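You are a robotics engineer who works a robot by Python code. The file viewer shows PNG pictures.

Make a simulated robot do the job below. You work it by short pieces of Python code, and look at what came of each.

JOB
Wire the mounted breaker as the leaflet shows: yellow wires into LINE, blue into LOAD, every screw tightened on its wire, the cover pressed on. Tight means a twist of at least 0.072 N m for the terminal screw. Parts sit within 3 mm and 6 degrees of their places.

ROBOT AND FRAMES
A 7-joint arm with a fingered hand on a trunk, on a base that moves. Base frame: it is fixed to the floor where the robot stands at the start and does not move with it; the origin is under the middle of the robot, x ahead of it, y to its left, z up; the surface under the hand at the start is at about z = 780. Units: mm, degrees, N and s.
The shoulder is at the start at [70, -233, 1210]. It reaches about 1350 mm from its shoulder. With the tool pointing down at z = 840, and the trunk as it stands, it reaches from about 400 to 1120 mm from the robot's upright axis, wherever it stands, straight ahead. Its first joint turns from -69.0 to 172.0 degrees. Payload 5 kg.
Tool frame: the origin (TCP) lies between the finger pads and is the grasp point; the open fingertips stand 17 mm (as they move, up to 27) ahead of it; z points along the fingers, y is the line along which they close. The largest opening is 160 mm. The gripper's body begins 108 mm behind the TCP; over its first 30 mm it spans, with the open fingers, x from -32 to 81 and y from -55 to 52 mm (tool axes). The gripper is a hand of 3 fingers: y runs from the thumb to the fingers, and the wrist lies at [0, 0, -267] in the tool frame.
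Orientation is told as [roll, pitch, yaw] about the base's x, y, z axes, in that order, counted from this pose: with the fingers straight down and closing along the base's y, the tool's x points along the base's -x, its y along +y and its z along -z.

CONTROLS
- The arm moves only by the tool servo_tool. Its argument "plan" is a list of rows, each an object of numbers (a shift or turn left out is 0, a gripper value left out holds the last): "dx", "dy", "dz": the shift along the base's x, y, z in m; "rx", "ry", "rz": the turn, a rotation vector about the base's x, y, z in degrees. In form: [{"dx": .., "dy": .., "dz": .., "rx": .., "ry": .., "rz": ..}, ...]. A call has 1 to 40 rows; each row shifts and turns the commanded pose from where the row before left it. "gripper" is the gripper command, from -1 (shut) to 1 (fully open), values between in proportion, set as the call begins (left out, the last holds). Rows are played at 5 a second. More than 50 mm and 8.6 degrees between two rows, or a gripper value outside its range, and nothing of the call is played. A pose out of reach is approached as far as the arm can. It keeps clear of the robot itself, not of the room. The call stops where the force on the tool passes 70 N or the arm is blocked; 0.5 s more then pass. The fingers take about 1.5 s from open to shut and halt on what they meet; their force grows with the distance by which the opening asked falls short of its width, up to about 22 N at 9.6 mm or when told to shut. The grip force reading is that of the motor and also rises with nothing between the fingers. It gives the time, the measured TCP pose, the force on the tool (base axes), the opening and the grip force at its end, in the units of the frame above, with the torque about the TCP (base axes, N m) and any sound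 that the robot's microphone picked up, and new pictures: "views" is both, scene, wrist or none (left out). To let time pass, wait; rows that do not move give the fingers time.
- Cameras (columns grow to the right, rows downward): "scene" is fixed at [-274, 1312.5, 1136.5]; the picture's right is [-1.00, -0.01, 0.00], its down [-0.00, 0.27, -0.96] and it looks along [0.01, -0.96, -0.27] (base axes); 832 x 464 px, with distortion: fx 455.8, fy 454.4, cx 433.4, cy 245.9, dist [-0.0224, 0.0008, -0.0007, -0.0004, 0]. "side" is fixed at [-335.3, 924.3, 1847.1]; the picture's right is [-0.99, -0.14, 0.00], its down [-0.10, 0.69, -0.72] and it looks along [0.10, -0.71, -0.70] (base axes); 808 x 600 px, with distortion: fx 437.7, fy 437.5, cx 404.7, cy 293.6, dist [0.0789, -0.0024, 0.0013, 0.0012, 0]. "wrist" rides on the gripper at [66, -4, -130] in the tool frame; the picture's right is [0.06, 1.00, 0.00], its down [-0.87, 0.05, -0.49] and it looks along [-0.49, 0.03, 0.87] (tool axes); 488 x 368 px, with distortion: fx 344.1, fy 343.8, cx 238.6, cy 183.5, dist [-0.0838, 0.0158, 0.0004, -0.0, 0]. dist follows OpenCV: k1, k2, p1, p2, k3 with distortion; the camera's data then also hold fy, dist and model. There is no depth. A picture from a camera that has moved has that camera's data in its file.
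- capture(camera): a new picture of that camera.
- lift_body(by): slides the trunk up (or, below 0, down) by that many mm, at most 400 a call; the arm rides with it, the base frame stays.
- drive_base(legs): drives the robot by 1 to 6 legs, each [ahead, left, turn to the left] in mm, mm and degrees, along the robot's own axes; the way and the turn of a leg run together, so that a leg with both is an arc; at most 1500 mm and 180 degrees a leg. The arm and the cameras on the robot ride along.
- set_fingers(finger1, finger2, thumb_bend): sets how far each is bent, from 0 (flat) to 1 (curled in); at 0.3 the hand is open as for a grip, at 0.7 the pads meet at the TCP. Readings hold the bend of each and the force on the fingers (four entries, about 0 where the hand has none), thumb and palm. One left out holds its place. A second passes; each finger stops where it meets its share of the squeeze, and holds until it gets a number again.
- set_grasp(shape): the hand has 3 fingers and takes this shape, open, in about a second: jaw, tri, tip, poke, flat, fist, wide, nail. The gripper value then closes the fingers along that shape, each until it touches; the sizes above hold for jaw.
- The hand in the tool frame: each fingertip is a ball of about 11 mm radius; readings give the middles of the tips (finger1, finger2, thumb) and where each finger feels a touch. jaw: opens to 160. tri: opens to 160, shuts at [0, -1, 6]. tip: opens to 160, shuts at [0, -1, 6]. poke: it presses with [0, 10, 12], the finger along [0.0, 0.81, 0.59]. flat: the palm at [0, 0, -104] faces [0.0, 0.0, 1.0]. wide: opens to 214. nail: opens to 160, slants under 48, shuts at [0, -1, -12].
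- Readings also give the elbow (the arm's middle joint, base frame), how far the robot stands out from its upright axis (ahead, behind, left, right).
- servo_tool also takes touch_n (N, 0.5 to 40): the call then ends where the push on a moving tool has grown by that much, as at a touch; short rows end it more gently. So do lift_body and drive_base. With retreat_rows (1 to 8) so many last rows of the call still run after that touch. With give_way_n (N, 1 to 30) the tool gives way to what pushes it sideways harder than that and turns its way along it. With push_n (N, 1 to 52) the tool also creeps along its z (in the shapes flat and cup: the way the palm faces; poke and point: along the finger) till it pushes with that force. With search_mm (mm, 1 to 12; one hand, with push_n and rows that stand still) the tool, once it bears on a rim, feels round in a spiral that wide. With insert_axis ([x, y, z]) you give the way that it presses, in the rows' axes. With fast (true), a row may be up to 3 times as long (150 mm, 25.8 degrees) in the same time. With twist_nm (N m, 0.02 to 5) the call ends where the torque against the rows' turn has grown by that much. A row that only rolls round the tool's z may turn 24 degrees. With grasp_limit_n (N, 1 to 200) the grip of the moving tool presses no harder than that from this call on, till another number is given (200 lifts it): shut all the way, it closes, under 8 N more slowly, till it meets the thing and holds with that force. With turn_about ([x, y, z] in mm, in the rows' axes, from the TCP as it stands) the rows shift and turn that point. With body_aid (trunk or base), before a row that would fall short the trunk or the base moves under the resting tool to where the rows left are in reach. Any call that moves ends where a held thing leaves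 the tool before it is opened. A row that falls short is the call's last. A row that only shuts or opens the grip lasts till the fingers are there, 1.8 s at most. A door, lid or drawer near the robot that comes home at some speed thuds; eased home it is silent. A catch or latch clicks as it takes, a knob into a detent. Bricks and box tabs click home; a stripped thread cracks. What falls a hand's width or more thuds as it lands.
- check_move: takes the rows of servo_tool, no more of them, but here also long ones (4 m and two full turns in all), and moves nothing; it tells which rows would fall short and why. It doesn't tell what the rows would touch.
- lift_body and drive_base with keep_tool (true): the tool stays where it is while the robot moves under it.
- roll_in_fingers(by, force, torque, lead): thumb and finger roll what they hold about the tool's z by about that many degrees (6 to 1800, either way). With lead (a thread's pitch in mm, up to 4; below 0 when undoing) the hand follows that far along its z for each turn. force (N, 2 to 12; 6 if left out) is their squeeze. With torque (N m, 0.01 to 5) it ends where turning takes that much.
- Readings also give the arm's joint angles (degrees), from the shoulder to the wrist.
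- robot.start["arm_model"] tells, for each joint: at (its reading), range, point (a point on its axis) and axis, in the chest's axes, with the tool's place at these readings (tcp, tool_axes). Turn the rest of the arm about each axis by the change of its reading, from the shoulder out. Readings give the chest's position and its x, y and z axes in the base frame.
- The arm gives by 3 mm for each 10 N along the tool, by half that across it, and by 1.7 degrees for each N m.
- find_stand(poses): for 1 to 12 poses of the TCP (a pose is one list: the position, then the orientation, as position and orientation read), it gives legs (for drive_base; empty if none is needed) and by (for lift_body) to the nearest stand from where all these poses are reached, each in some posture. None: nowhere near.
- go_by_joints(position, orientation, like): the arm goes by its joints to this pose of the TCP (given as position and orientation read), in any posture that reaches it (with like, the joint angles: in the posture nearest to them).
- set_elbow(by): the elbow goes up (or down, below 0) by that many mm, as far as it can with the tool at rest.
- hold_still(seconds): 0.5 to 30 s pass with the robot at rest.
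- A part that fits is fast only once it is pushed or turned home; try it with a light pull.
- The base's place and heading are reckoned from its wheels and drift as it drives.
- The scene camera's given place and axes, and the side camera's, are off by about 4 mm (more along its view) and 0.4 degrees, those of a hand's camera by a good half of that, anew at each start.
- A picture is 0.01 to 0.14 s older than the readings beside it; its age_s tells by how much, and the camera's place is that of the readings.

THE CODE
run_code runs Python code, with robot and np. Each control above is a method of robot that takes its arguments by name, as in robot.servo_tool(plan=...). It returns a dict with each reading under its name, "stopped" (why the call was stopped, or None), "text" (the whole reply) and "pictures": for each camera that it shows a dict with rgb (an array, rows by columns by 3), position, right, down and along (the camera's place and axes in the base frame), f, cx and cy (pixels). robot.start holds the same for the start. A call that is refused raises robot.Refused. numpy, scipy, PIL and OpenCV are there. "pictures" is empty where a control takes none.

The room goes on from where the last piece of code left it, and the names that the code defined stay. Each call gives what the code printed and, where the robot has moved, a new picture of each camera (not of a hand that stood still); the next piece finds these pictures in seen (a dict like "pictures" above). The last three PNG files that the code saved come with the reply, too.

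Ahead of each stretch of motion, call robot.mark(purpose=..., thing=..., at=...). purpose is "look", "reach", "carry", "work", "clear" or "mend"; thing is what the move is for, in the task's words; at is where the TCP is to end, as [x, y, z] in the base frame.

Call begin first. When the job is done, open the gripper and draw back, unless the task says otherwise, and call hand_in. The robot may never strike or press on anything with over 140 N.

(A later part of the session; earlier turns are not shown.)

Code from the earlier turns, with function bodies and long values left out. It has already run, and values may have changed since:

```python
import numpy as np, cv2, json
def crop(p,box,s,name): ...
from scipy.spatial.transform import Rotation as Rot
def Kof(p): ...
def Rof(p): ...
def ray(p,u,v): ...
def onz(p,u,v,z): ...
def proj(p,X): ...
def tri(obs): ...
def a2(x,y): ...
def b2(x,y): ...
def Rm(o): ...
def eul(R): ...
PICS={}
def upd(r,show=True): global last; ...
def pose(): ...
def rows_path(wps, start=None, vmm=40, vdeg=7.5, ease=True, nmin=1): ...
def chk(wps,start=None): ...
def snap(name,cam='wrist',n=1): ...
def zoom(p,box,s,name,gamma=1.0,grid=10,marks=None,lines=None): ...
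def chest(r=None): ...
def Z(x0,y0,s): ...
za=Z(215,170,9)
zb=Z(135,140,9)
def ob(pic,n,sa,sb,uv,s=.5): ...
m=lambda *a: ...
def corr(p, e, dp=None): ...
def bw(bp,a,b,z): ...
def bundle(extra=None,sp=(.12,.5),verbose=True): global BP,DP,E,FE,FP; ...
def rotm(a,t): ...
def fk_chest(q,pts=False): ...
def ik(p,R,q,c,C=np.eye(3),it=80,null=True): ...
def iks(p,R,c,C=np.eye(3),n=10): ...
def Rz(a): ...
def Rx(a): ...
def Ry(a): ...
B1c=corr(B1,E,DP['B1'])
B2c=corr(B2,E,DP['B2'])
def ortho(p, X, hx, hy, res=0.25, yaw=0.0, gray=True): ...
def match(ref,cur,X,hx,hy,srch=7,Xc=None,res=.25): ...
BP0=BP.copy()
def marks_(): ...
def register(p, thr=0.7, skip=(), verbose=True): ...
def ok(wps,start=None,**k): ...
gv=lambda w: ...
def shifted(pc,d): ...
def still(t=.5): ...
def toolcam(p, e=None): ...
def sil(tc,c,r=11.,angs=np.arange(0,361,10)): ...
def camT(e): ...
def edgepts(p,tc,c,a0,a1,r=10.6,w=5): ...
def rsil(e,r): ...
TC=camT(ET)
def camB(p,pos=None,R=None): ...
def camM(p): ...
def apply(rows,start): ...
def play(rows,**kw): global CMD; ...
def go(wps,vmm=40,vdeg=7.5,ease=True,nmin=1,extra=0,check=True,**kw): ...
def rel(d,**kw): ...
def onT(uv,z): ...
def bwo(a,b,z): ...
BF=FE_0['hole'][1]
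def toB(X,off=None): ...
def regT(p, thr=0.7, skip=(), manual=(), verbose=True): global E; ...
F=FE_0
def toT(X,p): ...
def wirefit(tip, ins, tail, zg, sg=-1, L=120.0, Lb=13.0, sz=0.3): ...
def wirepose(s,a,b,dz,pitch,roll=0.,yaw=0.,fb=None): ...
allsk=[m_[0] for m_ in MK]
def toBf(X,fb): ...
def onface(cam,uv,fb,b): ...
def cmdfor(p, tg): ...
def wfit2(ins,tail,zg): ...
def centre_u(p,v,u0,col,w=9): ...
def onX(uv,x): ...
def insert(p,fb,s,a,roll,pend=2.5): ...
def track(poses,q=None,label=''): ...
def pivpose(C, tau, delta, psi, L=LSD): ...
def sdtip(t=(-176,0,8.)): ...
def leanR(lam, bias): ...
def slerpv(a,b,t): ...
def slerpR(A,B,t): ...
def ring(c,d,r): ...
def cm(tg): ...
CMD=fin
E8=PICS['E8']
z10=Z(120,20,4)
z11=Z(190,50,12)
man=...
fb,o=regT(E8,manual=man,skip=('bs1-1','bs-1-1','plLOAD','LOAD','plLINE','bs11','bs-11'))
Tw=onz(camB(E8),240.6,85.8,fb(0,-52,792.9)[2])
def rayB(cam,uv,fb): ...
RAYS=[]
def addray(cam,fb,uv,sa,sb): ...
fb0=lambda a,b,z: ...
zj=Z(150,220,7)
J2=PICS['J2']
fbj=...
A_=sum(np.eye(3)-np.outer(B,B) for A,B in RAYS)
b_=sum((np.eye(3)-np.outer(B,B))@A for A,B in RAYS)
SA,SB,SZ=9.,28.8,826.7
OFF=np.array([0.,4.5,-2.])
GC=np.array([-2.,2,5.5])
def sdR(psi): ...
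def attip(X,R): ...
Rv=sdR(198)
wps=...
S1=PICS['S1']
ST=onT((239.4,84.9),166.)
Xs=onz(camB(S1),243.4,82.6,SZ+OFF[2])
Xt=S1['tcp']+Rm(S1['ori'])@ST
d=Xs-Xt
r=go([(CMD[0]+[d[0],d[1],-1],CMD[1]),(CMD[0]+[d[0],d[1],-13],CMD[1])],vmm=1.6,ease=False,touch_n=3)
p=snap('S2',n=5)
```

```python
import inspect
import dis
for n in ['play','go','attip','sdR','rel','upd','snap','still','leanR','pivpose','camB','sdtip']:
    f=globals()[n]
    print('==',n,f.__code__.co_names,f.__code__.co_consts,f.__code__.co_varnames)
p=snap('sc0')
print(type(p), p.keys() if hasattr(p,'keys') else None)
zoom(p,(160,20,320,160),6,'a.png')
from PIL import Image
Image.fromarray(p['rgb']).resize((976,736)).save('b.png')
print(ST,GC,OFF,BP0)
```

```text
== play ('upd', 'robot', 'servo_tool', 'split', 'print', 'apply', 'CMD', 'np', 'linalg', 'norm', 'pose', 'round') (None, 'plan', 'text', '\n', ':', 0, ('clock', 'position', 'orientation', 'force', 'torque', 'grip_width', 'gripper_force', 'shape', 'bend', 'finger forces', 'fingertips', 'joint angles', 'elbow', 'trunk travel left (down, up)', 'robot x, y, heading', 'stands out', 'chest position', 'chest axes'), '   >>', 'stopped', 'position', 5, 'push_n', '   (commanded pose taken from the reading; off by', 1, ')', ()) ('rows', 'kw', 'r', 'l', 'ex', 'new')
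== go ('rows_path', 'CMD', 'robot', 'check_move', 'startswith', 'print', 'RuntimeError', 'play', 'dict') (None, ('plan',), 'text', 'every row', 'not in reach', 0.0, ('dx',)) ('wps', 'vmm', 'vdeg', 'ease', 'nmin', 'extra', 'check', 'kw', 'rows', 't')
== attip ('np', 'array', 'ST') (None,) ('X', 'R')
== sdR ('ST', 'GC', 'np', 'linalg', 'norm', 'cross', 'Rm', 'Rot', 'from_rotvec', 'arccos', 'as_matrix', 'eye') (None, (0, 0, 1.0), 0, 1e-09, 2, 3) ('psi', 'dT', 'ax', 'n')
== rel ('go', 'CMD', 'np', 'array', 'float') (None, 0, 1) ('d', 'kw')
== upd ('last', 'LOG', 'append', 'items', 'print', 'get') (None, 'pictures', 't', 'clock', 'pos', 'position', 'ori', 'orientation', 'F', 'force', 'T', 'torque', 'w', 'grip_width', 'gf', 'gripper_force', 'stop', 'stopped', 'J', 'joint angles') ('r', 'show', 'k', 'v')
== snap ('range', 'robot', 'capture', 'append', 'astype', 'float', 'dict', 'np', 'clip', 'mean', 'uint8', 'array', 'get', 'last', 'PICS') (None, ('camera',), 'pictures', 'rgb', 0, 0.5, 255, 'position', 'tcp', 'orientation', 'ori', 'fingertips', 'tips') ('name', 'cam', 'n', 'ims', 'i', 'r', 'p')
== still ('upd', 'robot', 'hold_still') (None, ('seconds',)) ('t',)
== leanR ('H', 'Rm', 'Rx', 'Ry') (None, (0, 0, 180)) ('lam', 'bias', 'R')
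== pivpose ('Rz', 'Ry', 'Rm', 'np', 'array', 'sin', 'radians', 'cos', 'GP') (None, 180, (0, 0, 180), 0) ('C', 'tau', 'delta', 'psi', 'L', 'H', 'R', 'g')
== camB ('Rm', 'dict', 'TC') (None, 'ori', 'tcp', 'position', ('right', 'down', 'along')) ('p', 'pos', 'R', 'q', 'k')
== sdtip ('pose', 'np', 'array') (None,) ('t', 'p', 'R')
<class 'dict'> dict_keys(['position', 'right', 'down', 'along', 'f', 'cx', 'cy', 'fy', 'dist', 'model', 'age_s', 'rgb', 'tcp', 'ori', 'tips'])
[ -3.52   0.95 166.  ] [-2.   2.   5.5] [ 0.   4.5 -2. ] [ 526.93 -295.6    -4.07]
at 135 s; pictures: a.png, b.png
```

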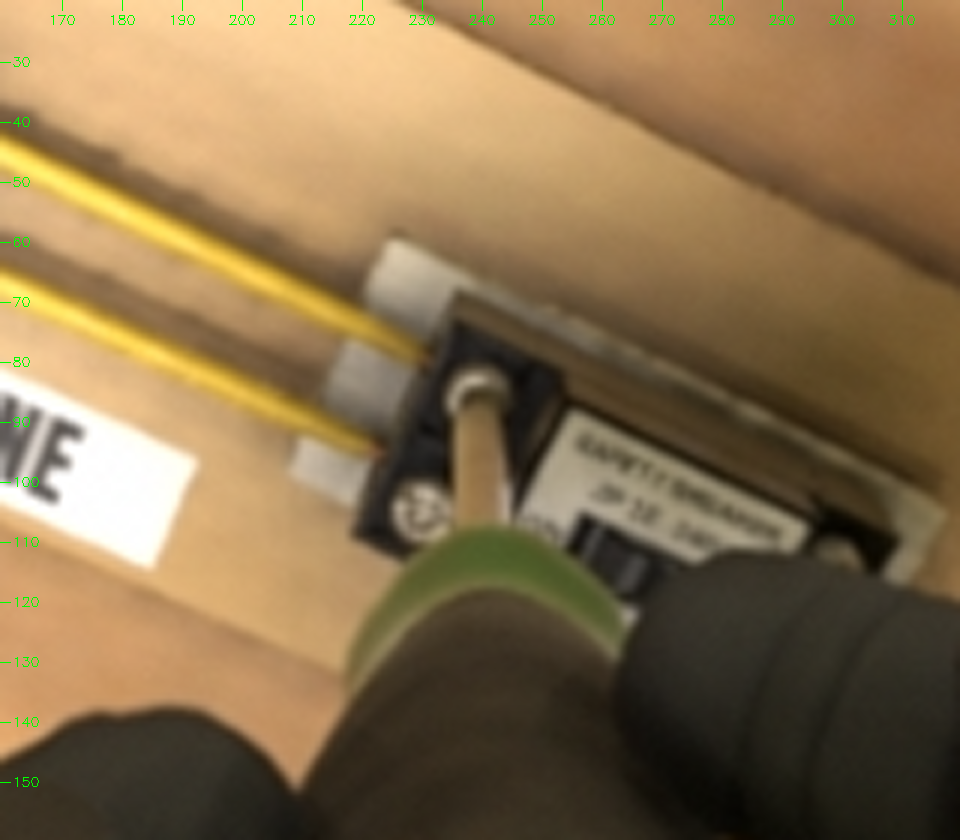

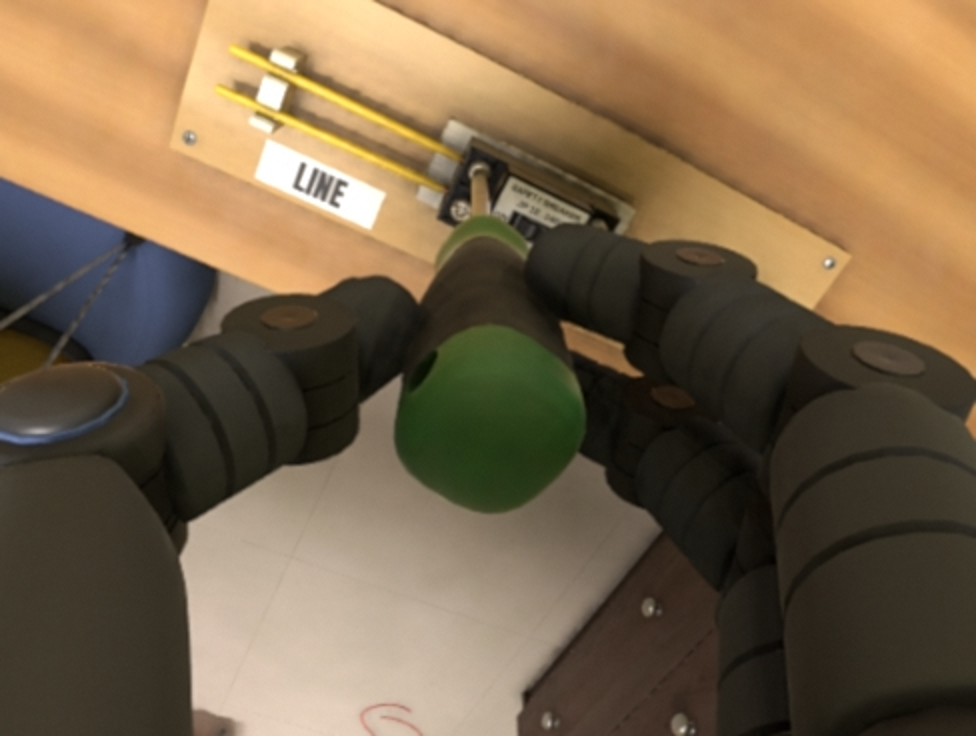

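```python
def turnrows(deg,step):
    n=int(np.ceil(abs(deg)/step)); z=CMD[1][:,2]
    v=z*deg/n
    return [dict(rx=float(v[0]),ry=float(v[1]),rz=float(v[2])) for i in range(n)]
robot.mark(purpose='work',thing='far LINE terminal screw',at=[540,-260,988])
ta=(CMD[1]@ST).tolist()
r=robot.servo_tool(plan=turnrows(96,8),turn_about=ta,push_n=7,twist_nm=0.06,views='wrist')
upd(r); print(r['text'])
CMD=pose()
p=snap('sc1')
zoom(p,(160,20,320,160),6,'a.png')
```

```text
t 137.5 pos [540.9, -264.7, 986.9] ori [-0.3, 0.4, 102.2] F [0.1, 0.6, 5.0] T [0.01, 0.03, 0.01] w 22.4 gf 18.1 stop None J [-6.5, 126.5, -4.5, 125.3, -58.5, 21.6, -59.6]
clock: 137.5
position: [540.9, -264.7, 986.9]
orientation: [-0.3, 0.4, 102.2]
force: [0.1, 0.6, 5.0]
torque: [0.01, 0.03, 0.01]
grip_width: 22.4
gripper_force: 18.1
shape: jaw
bend: [0.66, 0.65, 0.64]
finger forces: [7.2, 9.5, 0.0, 0.0, 14.7, 0.0]
fingertips: [[14.9, 20.1, 6.8], [-15.1, 21.6, 5.6], [0.3, -23.0, 3.7]]
touch: [[8.7, 15.3, 6.0], [-10.9, 14.9, 6.3], [-4.0, -14.1, 4.2]]
joint angles: [-6.5, 126.5, -4.5, 125.3, -58.5, 21.6, -59.6]
elbow: [166.1, -385.6, 1537.3]
joints allow a turn about the tool's z of: [230.0, -110.0]
trunk travel left (down, up): [-601.0, 339.0]
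robot x, y, heading: [18.7, 296.5, 0.2]
stands out: [599.0, 280.0, 280.0, 795.0]
chest position: [20.9, 292.9, 1210.5]
chest axes: [[1.0, 0.0023, -0.0021], [-0.0023, 1.0, 0.0053], [0.0021, -0.0053, 1.0]]
at 138 s; pictures: scene, wrist, side, a.png
```

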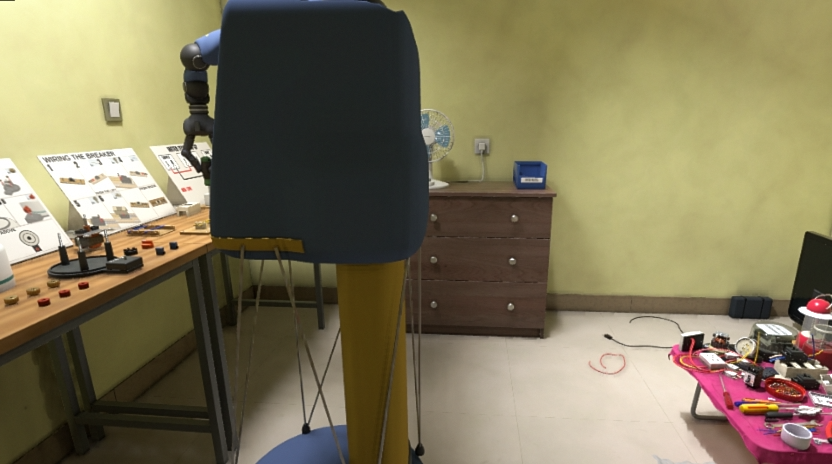

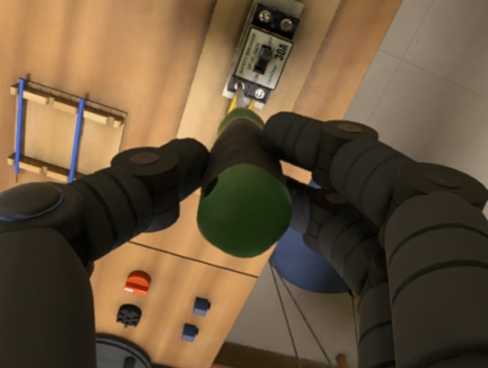

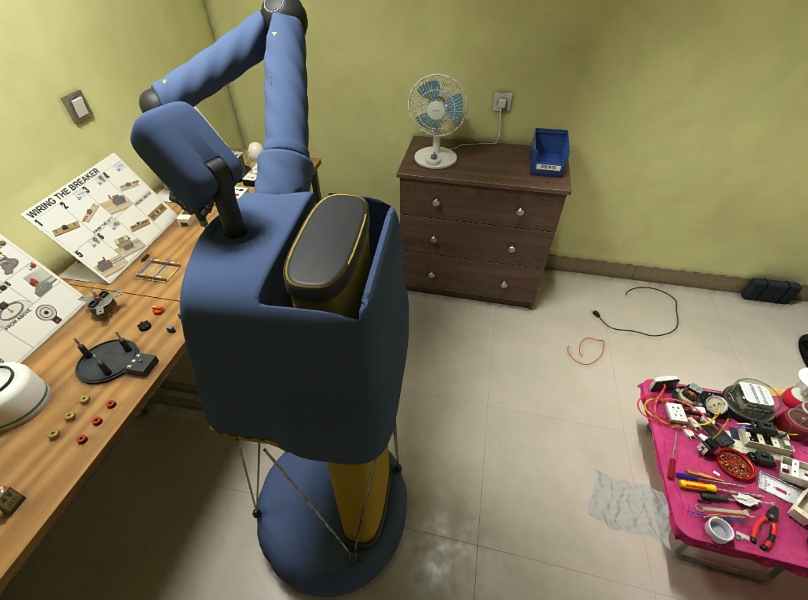

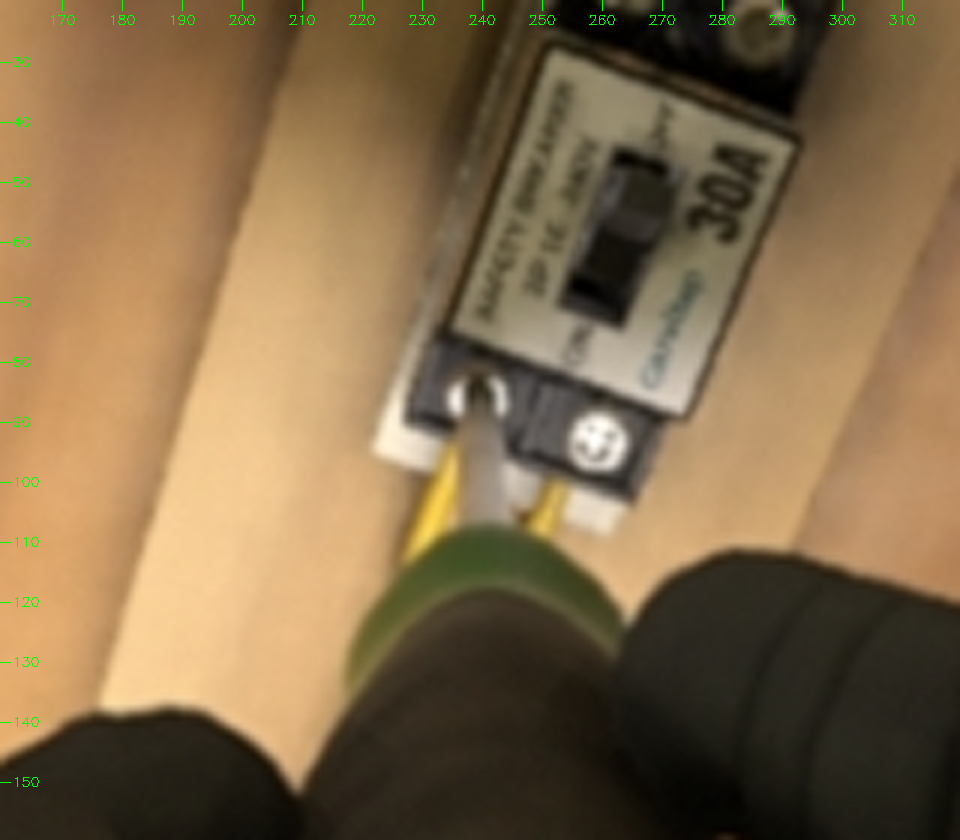

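```python
def showtxt(r):
    skip=('clock', 'position', 'orientation', 'force', 'torque', 'grip_width', 'gripper_force', 'shape', 'bend', 'finger forces', 'fingertips', 'touch','joint angles', 'elbow', 'trunk travel left (down, up)', 'robot x, y, heading', 'stands out', 'chest position', 'chest axes')
    for l in r['text'].split('\n'):
        if l.split(':')[0] not in skip: print('   >>',l)
def turn(deg,step,push,tw,still_rows=0):
    global CMD
    ta=(CMD[1]@ST).tolist()
    kw={}
    if tw: kw['twist_nm']=tw
    r=robot.servo_tool(plan=turnrows(deg,step)+[dict(dx=0.0)]*still_rows,turn_about=ta,push_n=push,**kw)
    upd(r); showtxt(r); CMD=pose()
    print('tip',np.round(CMD[0]+CMD[1]@ST,1))
    return r
r=turn(222,10,7,0.06)
p=snap('sc2')
zoom(p,(160,20,320,160),6,'a.png')
```

```text
t 142.6 pos [540.6, -259.7, 986.7] ori [0.3, -0.2, -119.8] F [-0.4, 0.4, 4.1] T [0.02, 0.03, -0.01] w 22.5 gf 18.2 stop None J [-7.9, 115.5, 6.7, 125.1, -73.6, 18.6, 161.2]
   >> joints allow a turn about the tool's z of: [10.0, -340.0]
tip [ 540.1 -264.2  820.7]
at 143 s; pictures: scene, wrist, side, a.png
```

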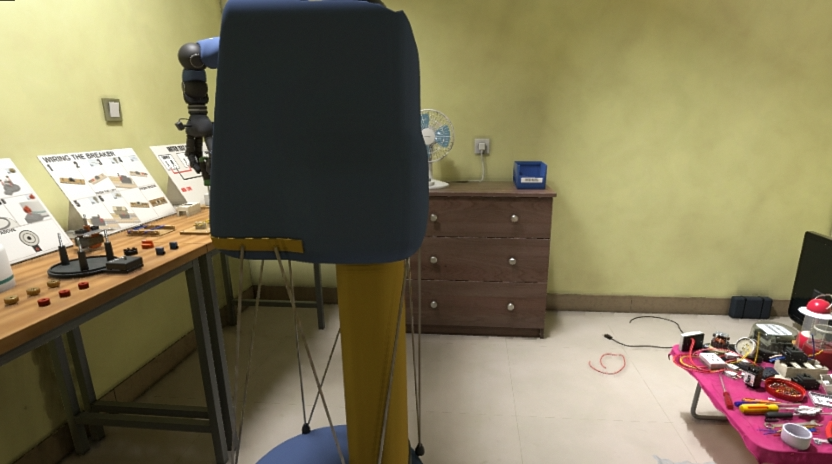

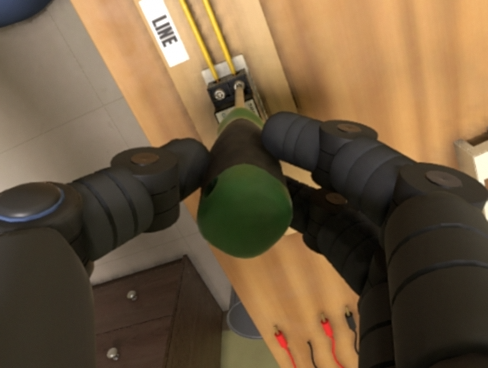

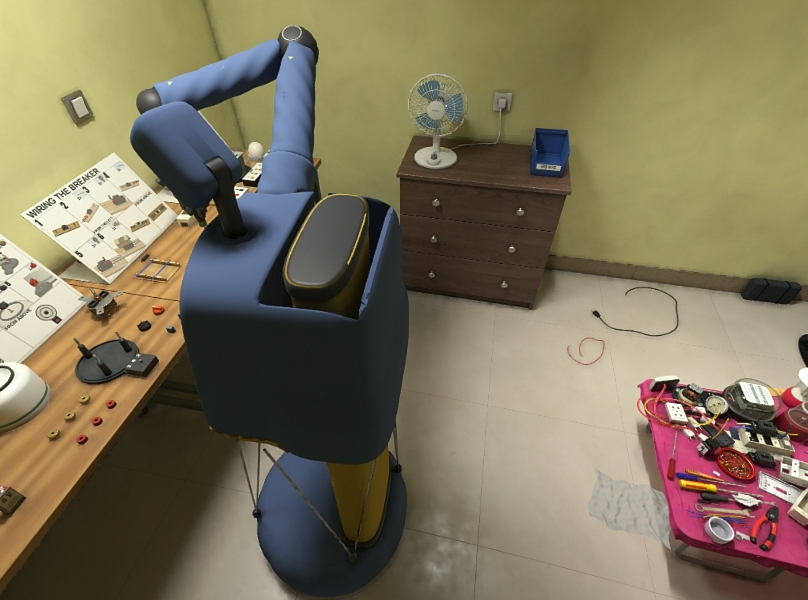

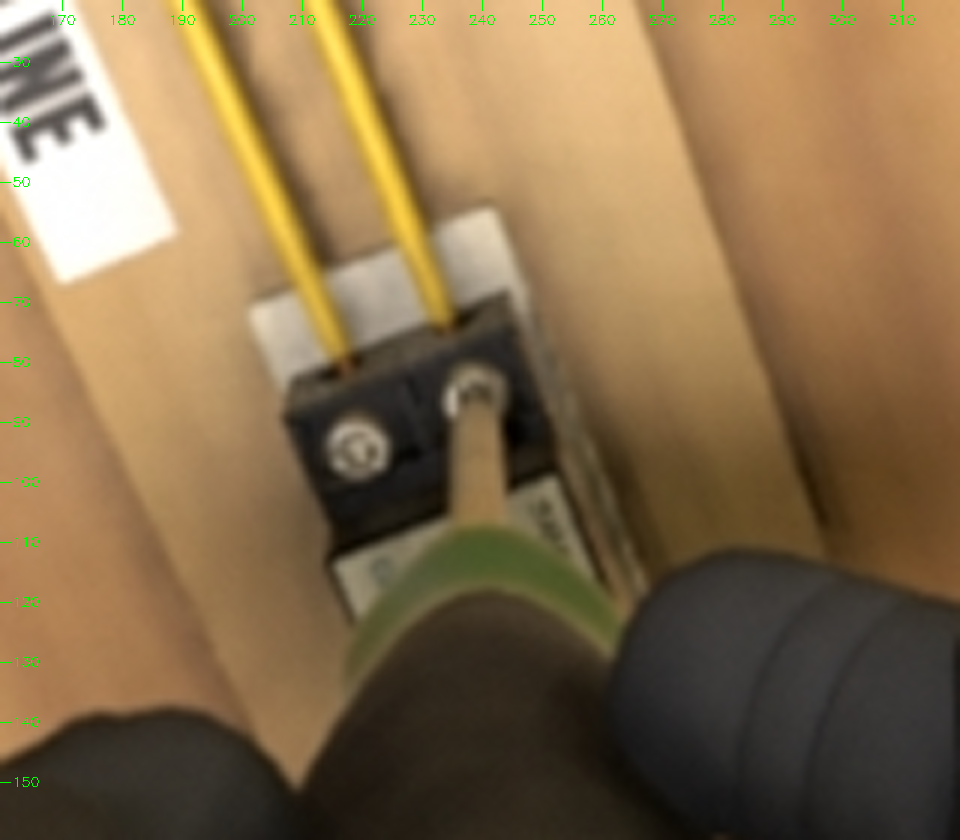

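```python
print([k for k in PICS.keys()][-12:])
def rewind(deg,lift=9,shift=(0,0)):
    global CMD
    ta=(CMD[1]@ST).tolist()
    rows=[dict(dz=lift*0.5e-3),dict(dz=lift*0.5e-3)]+turnrows(-deg,23.9)
    if shift[0] or shift[1]:
        rows+= [dict(dx=shift[0]*1e-3,dy=shift[1]*1e-3)]
    r=robot.servo_tool(plan=rows,turn_about=ta)
    upd(r); showtxt(r); CMD=pose()
    print('tip',np.round(CMD[0]+CMD[1]@ST,1))
    return r
r=rewind(326,10)
p=snap('sc3',n=4)
zoom(p,(200,55,280,125),12,'a.png')
```

```text
['E3', 'E3b', 'E4', 'E5', 'E6', 'E7', 'E8', 'S1', 'S2', 'sc0', 'sc1', 'sc2']
t 146.5 pos [541.5, -260.3, 994.3] ori [0.4, -0.1, -153.7] F [0.5, 0.1, -1.0] T [0.05, 0.02, 0.02] w 22.8 gf 17.6 stop None J [-8.2, 136.0, -10.2, 125.9, -46.5, 24.4, -161.1]
   >> joints allow a turn about the tool's z of: [330.0, -10.0]
tip [ 539.  -263.9  828.3]
at 147 s; pictures: scene, wrist, side, a.png
```

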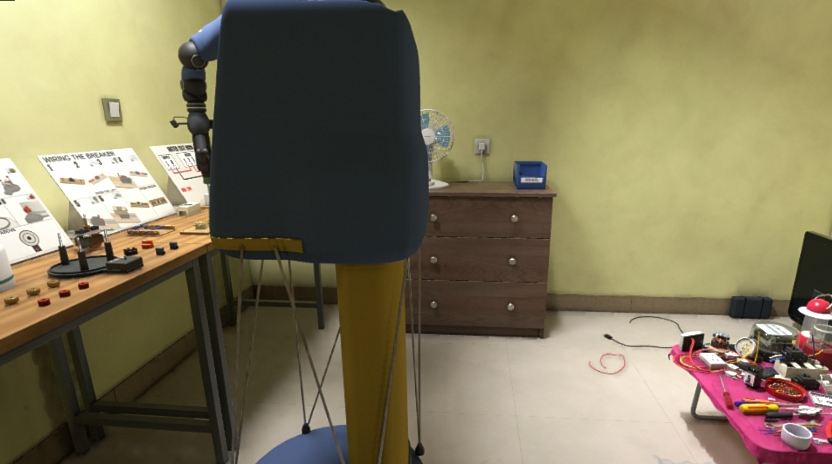

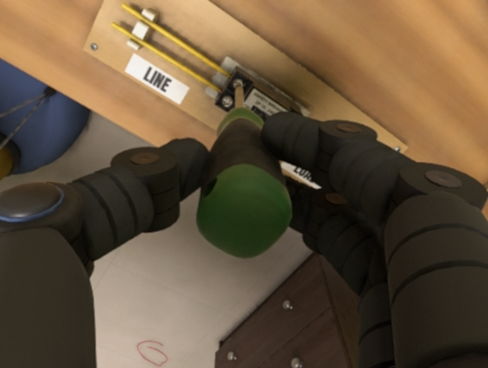

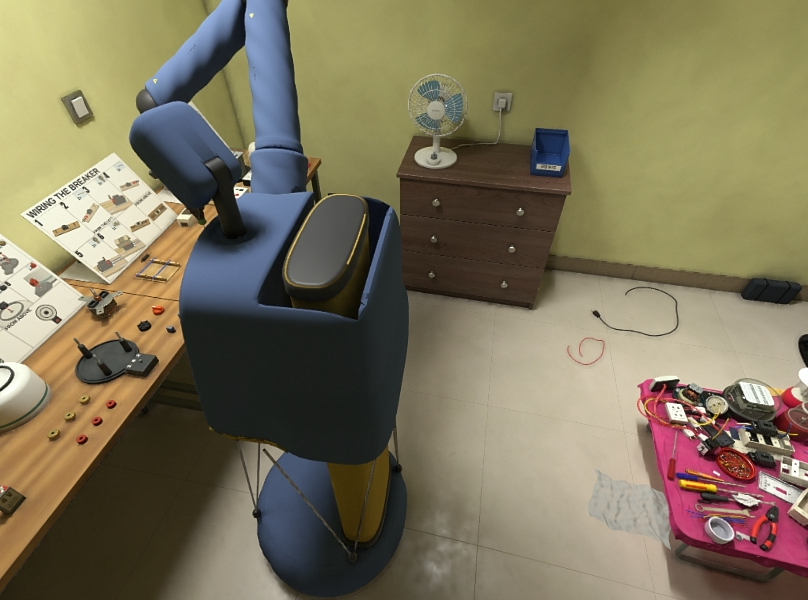

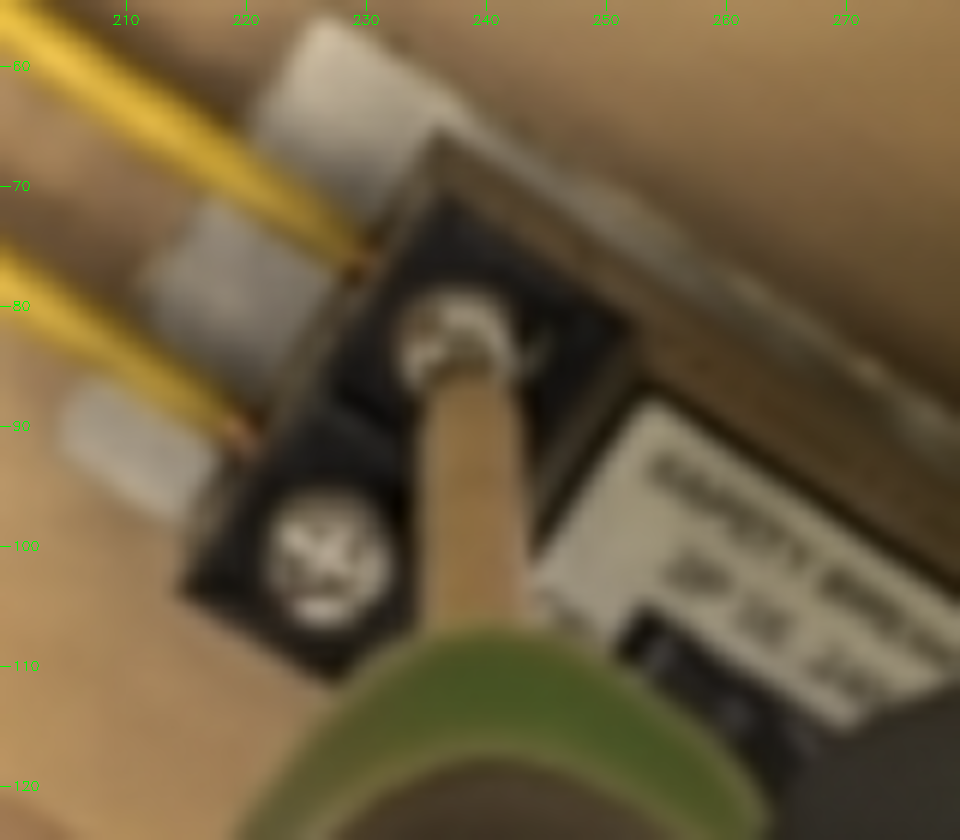

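```python
for uv,z in [((239.4,84.9),164.2),((239.4,85.6),162.3),((238.8,85.2),162.3),((237.4,83.4),170)]:
    print(np.round(onT(uv,z),2))
for k in ['S1','S2']:
    print(k,PICS[k]['tcp'],PICS[k]['ori'])
zoom(PICS['S1'],(200,55,280,125),12,'b.png')
zoom(PICS['S2'],(200,55,280,125),12,'c.png')
```

```text
[ -3.09   0.92 164.2 ]
[ -3.23   0.92 162.3 ]
[ -2.92   0.39 162.3 ]
[ -3.28  -0.79 170.  ]
S1 [ 538.2 -259.9  995.2] [  -0.1    0.5 -161.7]
S2 [ 540.  -260.4  988.9] [   0.     0.4 -161.7]
at 147 s; pictures: b.png, c.png
```

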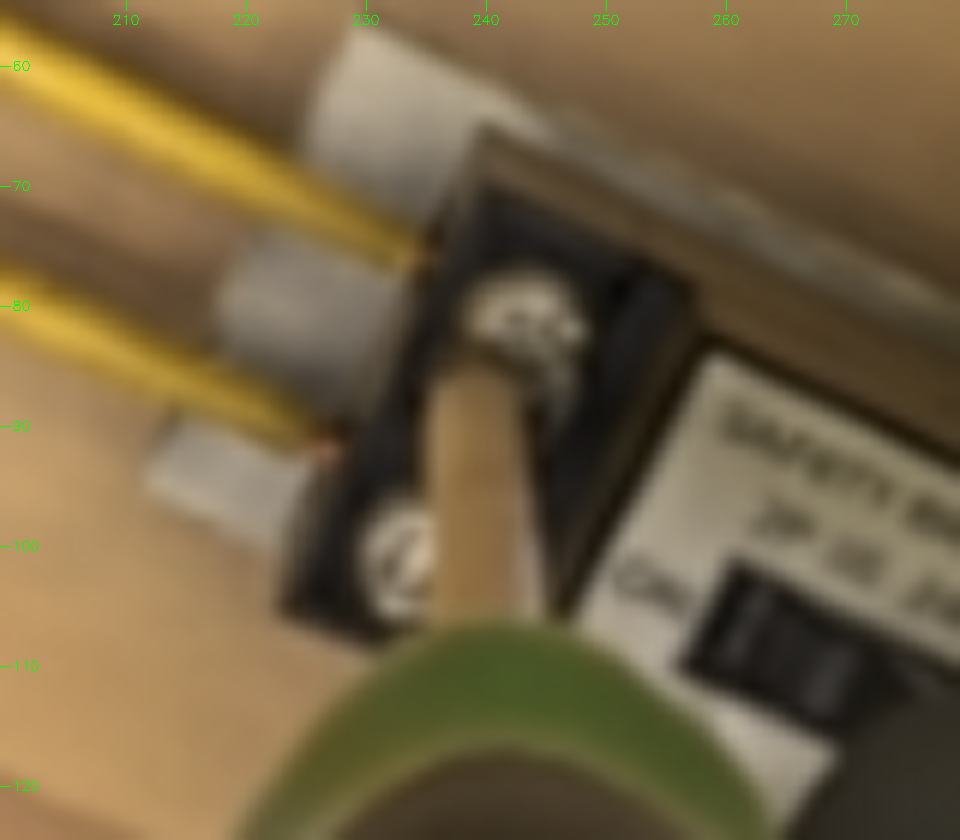

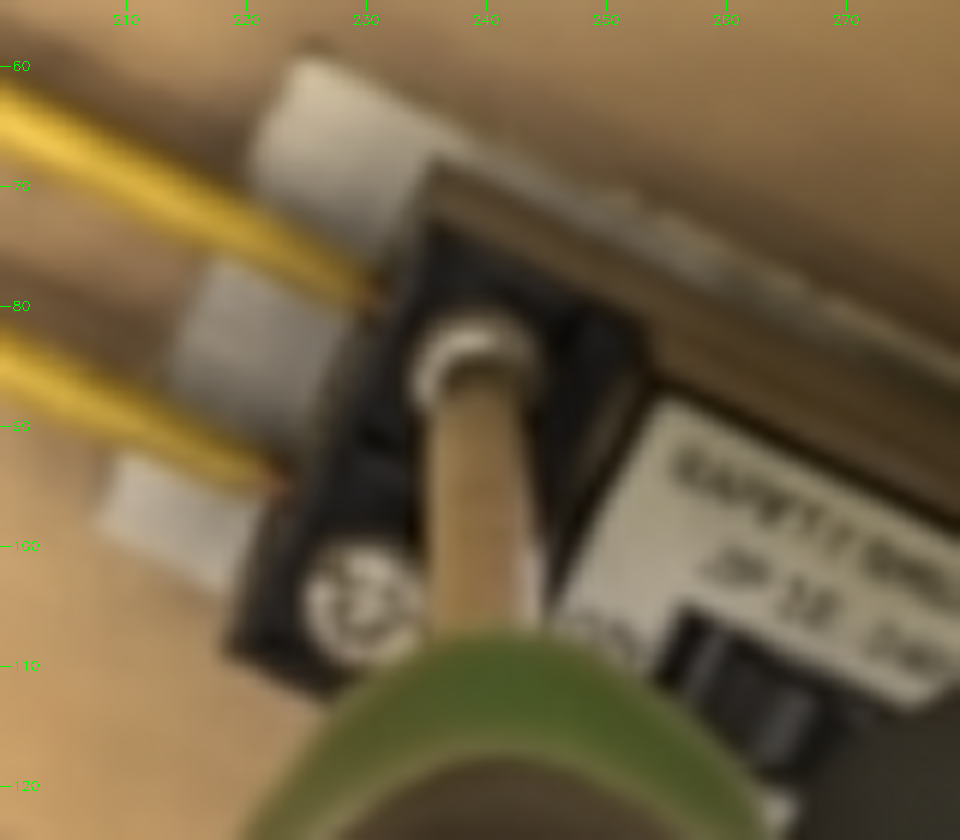

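```python
ST=np.array([-3.4,0.4,166.0])
def seat(dT,down=9):
    global CMD
    d=CMD[1]@np.array([dT[0],dT[1],0.0])
    rows=[dict(dx=d[0]*1e-3,dy=d[1]*1e-3,dz=-1e-3)]+[dict(dz=-(down-1)/3*1e-3)]*3
    r=robot.servo_tool(plan=rows,touch_n=2.5)
    upd(r); showtxt(r); CMD=pose()
    print('tip',np.round(CMD[0]+CMD[1]@ST,1))
    return r
r=seat((0,-1.1),10)
p=snap('sc4',n=2)
zoom(p,(200,55,280,125),12,'b.png')
r=turn(330,10,7,0.06)
p=snap('sc5',n=2)
zoom(p,(200,55,280,125),12,'a.png')
```

```text
t 148.0 pos [540.8, -259.6, 988.8] ori [0.3, -0.1, -153.5] F [0.4, 1.1, 0.2] T [0.02, 0.0, 0.0] w 22.8 gf 17.8 stop stopped in row 4: the force on the tool changed by as much as was asked; the commanded pose now lies on the row's line, as far along as the tool got J [-8.7, 135.6, -10.1, 126.0, -46.4, 23.8, -161.1]
   >> joints allow a turn about the tool's z of: [330.0, -10.0]
   >> stopped in row 4: the force on the tool changed by as much as was asked; the commanded pose now lies on the row's line, as far along as the tool got
tip [ 538.1 -262.4  822.8]
t 155.1 pos [540.7, -258.6, 986.3] ori [0.3, -0.1, -123.6] F [-0.6, -1.2, 4.3] T [-0.06, 0.03, 0.01] w 22.8 gf 17.9 stop None J [-8.1, 115.8, 6.6, 125.2, -73.0, 18.6, 165.0]
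   >> joints allow a turn about the tool's z of: [0.0, -340.0]
tip [ 539.7 -262.4  820.3]
at 155 s; pictures: scene, wrist, side, b.png, a.png
```

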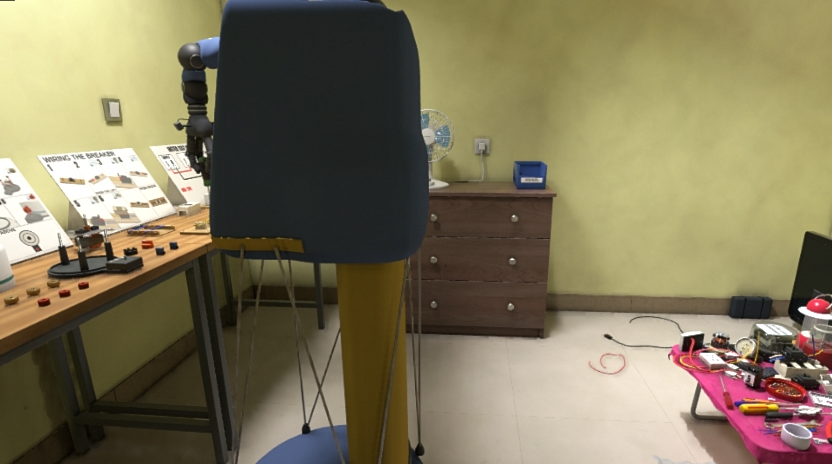

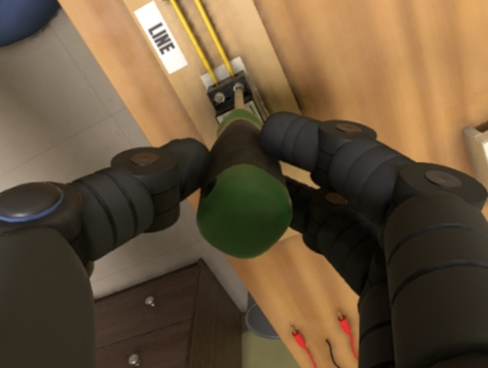

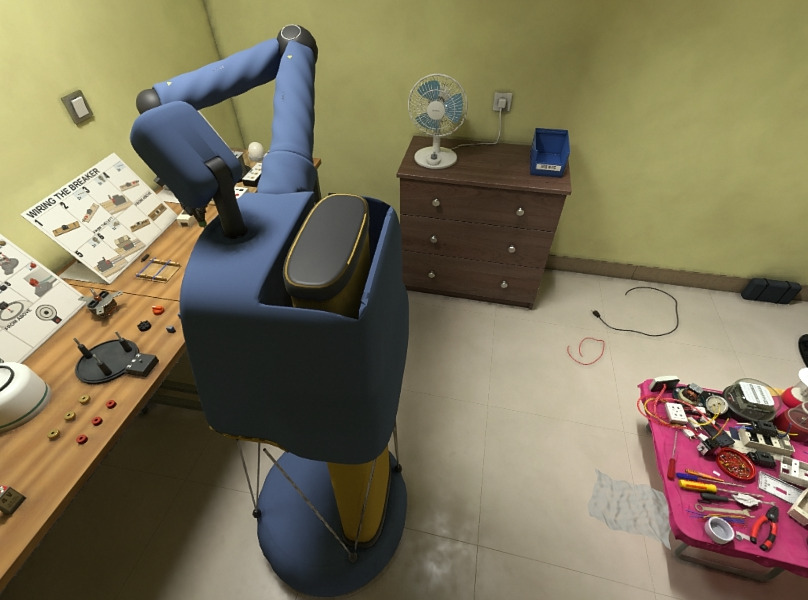

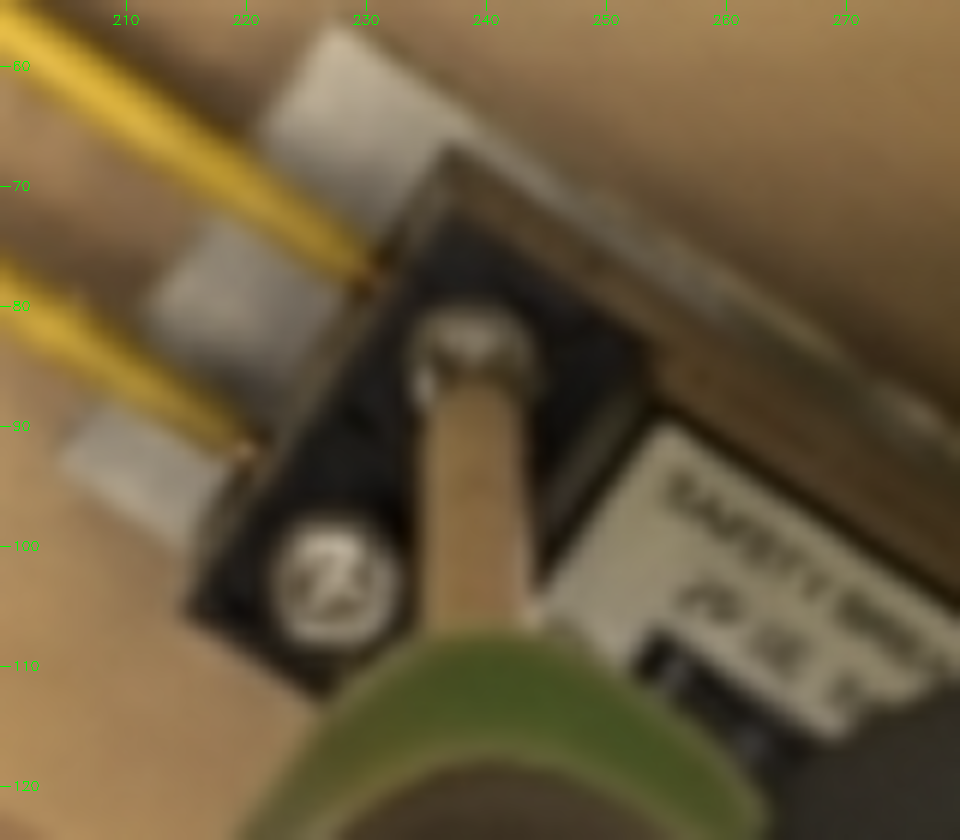

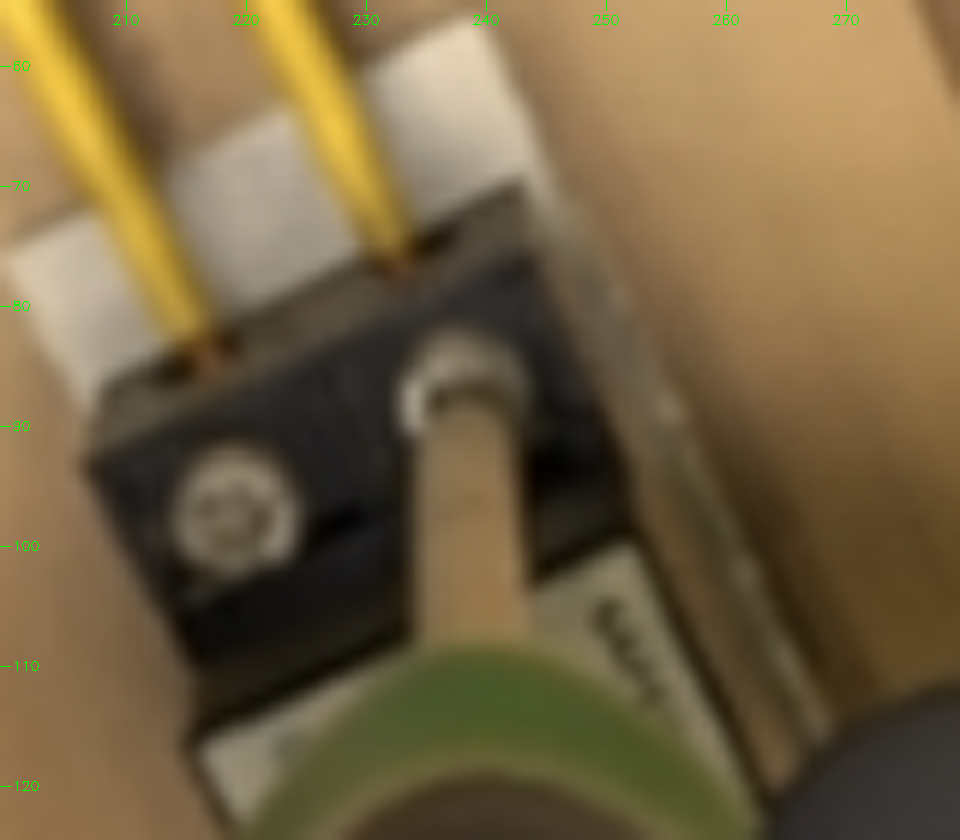

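```python
res=[]
for k,p in PICS.items():
    try:
        if p['rgb'].shape[1]!=488: continue
        c=camB(p)
        for a,b in [(9,28.8),(-9,28.8),(9,-28.8),(-9,-28.8)]:
            X=bwo(a,b,SZ)
            uv=np.array(proj(c,X)).ravel()
            d=np.linalg.norm(X-np.array(c['position']))
            if 5<uv[0]<483 and 5<uv[1]<363 and np.dot(X-np.array(c['position']),c['along'])>0: res.append((round(d),k,a,b,np.round(uv)))
    except Exception as e: print(k,e)
res.sort(key=lambda t:t[0])
for t in res[:40]: print(t)
```

```text
(157, 'J2', 9, 28.8, array([224., 286.]))
(161, 'J2', -9, 28.8, array([185., 279.]))
(171, 'I3', -9, 28.8, array([226., 322.]))
(173, 'I3', 9, 28.8, array([264., 324.]))
(175, 'J1', 9, 28.8, array([218., 316.]))
(177, 'N3', 9, 28.8, array([321., 363.]))
(178, 'N2', 9, 28.8, array([321., 360.]))
(178, 'J1', -9, 28.8, array([182., 309.]))
(191, 'I2', -9, 28.8, array([222., 349.]))
(192, 'I2', 9, 28.8, array([257., 350.]))
(198, 'I4', -9, 28.8, array([224., 275.]))
(199, 'I4', 9, 28.8, array([256., 277.]))
(201, 'N4', 9, 28.8, array([306., 296.]))
(204, 'J2', -9, -28.8, array([186., 360.]))
(210, 'N4', -9, 28.8, array([285., 313.]))
(212, 'N1', 9, 28.8, array([305., 273.]))
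(220, 'J3', -9, 28.8, array([218., 295.]))
(221, 'N1', -9, 28.8, array([285., 290.]))
(221, 'J3', 9, 28.8, array([247., 297.]))
(226, 'B4', 9, 28.8, array([170., 157.]))
(228, 'B4', -9, 28.8, array([143., 149.]))
(237, 'I4', -9, -28.8, array([218., 350.]))
(238, 'I4', 9, -28.8, array([247., 352.]))
(239, 'N4', 9, -28.8, array([375., 334.]))
(244, 'B3', 9, 28.8, array([191., 189.]))
(246, 'B2', 9, 28.8, array([193., 190.]))
(246, 'B3', -9, 28.8, array([166., 185.]))
(247, 'N4', -9, -28.8, array([353., 349.]))
(248, 'B2', -9, 28.8, array([167., 186.]))
(249, 'N1', 9, -28.8, array([369., 311.]))
(256, 'N1', -9, -28.8, array([349., 326.]))
(257, 'B1', 9, -28.8, array([253., 228.]))
(258, 'B4', 9, -28.8, array([153., 226.]))
(259, 'B4', -9, -28.8, array([129., 219.]))
(260, 'B1', -9, -28.8, array([277., 231.]))
(261, 'W4', 9, 28.8, array([ 61., 330.]))
(262, 'W2', 9, 28.8, array([ 59., 333.]))
(263, 'W1', 9, 28.8, array([ 74., 307.]))
(266, 'J3', 9, -28.8, array([241., 353.]))
(266, 'J3', -9, -28.8, array([216., 352.]))
at 155 s; pictures: none, as the robot has not moved
```

```python
import cv2
def recthead(p,a,b,z=None,half=9,s=14,c0=None):
    z=SZ if z is None else z
    c=camB(p)
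    n=int(2*half*s)
    g=(np.arange(n)+0.5)/s-half
    # image: up = +b, right=+a
    AA,BB=np.meshgrid(g,-g)
    o=bwo(a,b,z); ea=bwo(a+1,b,z)-o; eb=bwo(a,b+1,z)-o
    if c0 is not None: o=onz(c,c0[0],c0[1],o[2])
    X=o+AA[...,None]*ea+BB[...,None]*eb
    d=X-np.array(c['position'])
    x=d@np.array(c['right'])/(d@np.array(c['along'])); y=d@np.array(c['down'])/(d@np.array(c['along']))
    k=c['dist']; r2=x*x+y*y; f=1+k[0]*r2+k[1]*r2*r2
    xd=x*f+2*k[2]*x*y+k[3]*(r2+2*x*x); yd=y*f+k[2]*(r2+2*y*y)+2*k[3]*x*y
    u=c['f']*xd+c['cx']; v=c['fy']*yd+c['cy']
    return cv2.remap(p['rgb'],u.astype(np.float32),v.astype(np.float32),cv2.INTER_CUBIC)
from PIL import ImageDraw
def sheet(items,name,cols=4,**kw):
    ims=[]
    for it in items:
        k,a,b=it[:3]
        im=Image.fromarray(recthead(PICS[k],a,b,c0=(it[3] if len(it)>3 else None),**kw))
        ImageDraw.Draw(im).text((3,3),f'{k} {a} {b}',fill=(0,255,0)); ims.append(im)
    w=ims[0].size[0]; rows=(len(ims)+cols-1)//cols
    S=Image.new('RGB',(w*cols,w*rows))
    for i,im in enumerate(ims): S.paste(im,((i%cols)*w,(i//cols)*w))
    S.save(name)
sheet([(k,a,28.8) for a in (9,-9) for k in ['J2','I3','J1','I2','I4','B4','J3','S1']],'a.png')
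sheet([(k,a,28.8) for a in (9,-9) for k in ['S1','sc3','sc2','sc5']],'b.png')
```

```text
at 155 s; pictures: a.png, b.png
```

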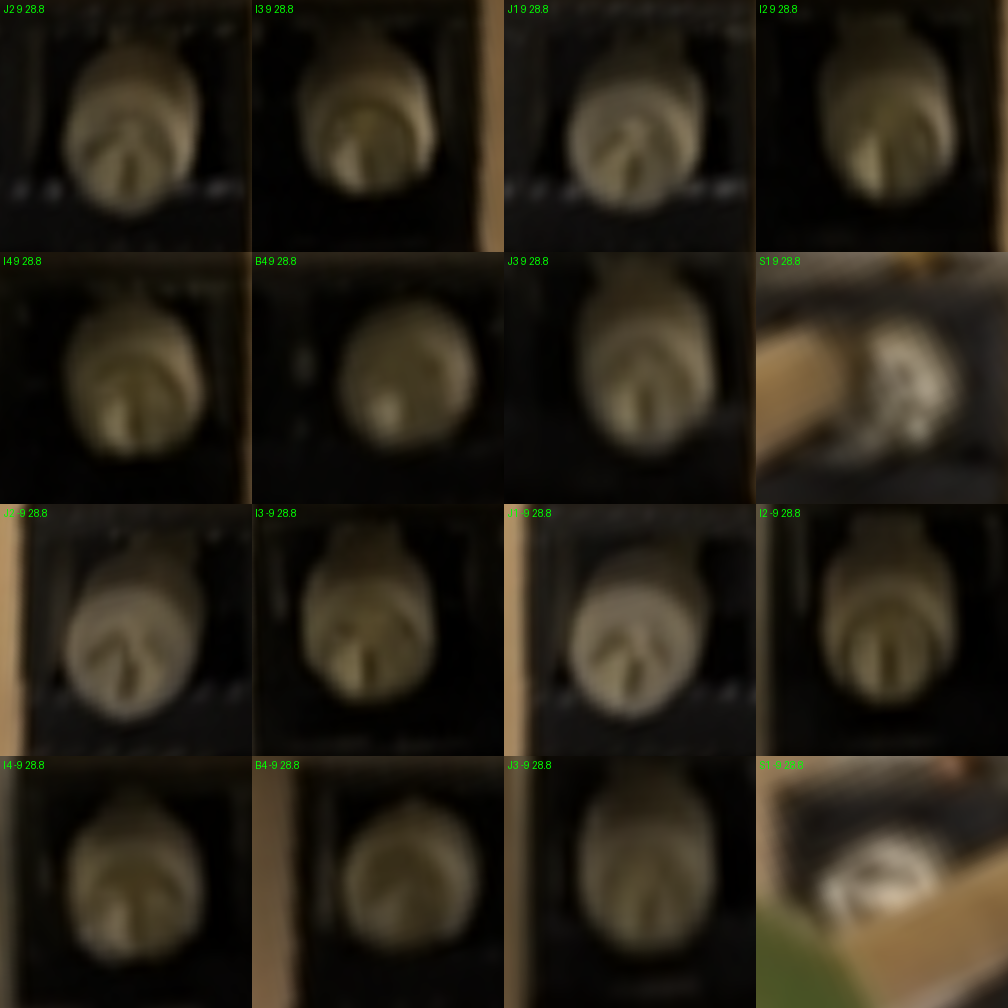

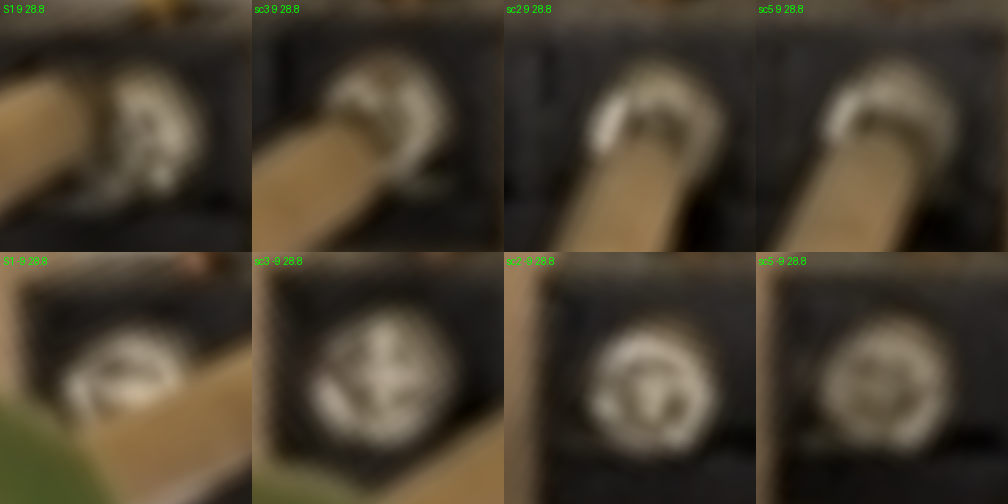

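```python
r=rewind(330,20)
p=snap('sc6',n=6)
zoom(p,(200,55,280,125),12,'a.png')
sheet([(k,a,28.8) for a in (9,-9) for k in ['S1','sc3','sc6']],'b.png',cols=3,s=18)
```

```text
t 159.2 pos [541.4, -259.6, 1002.2] ori [0.1, -0.1, -153.8] F [0.3, -0.1, -1.0] T [0.0, -0.01, -0.04] w 22.3 gf 17.6 stop None J [-7.3, 137.0, -10.7, 125.9, -45.9, 25.6, -161.0]
   >> joints allow a turn about the tool's z of: [330.0, -10.0]
tip [ 538.4 -261.8  836.2]
at 159 s; pictures: scene, wrist, side, a.png, b.png
```

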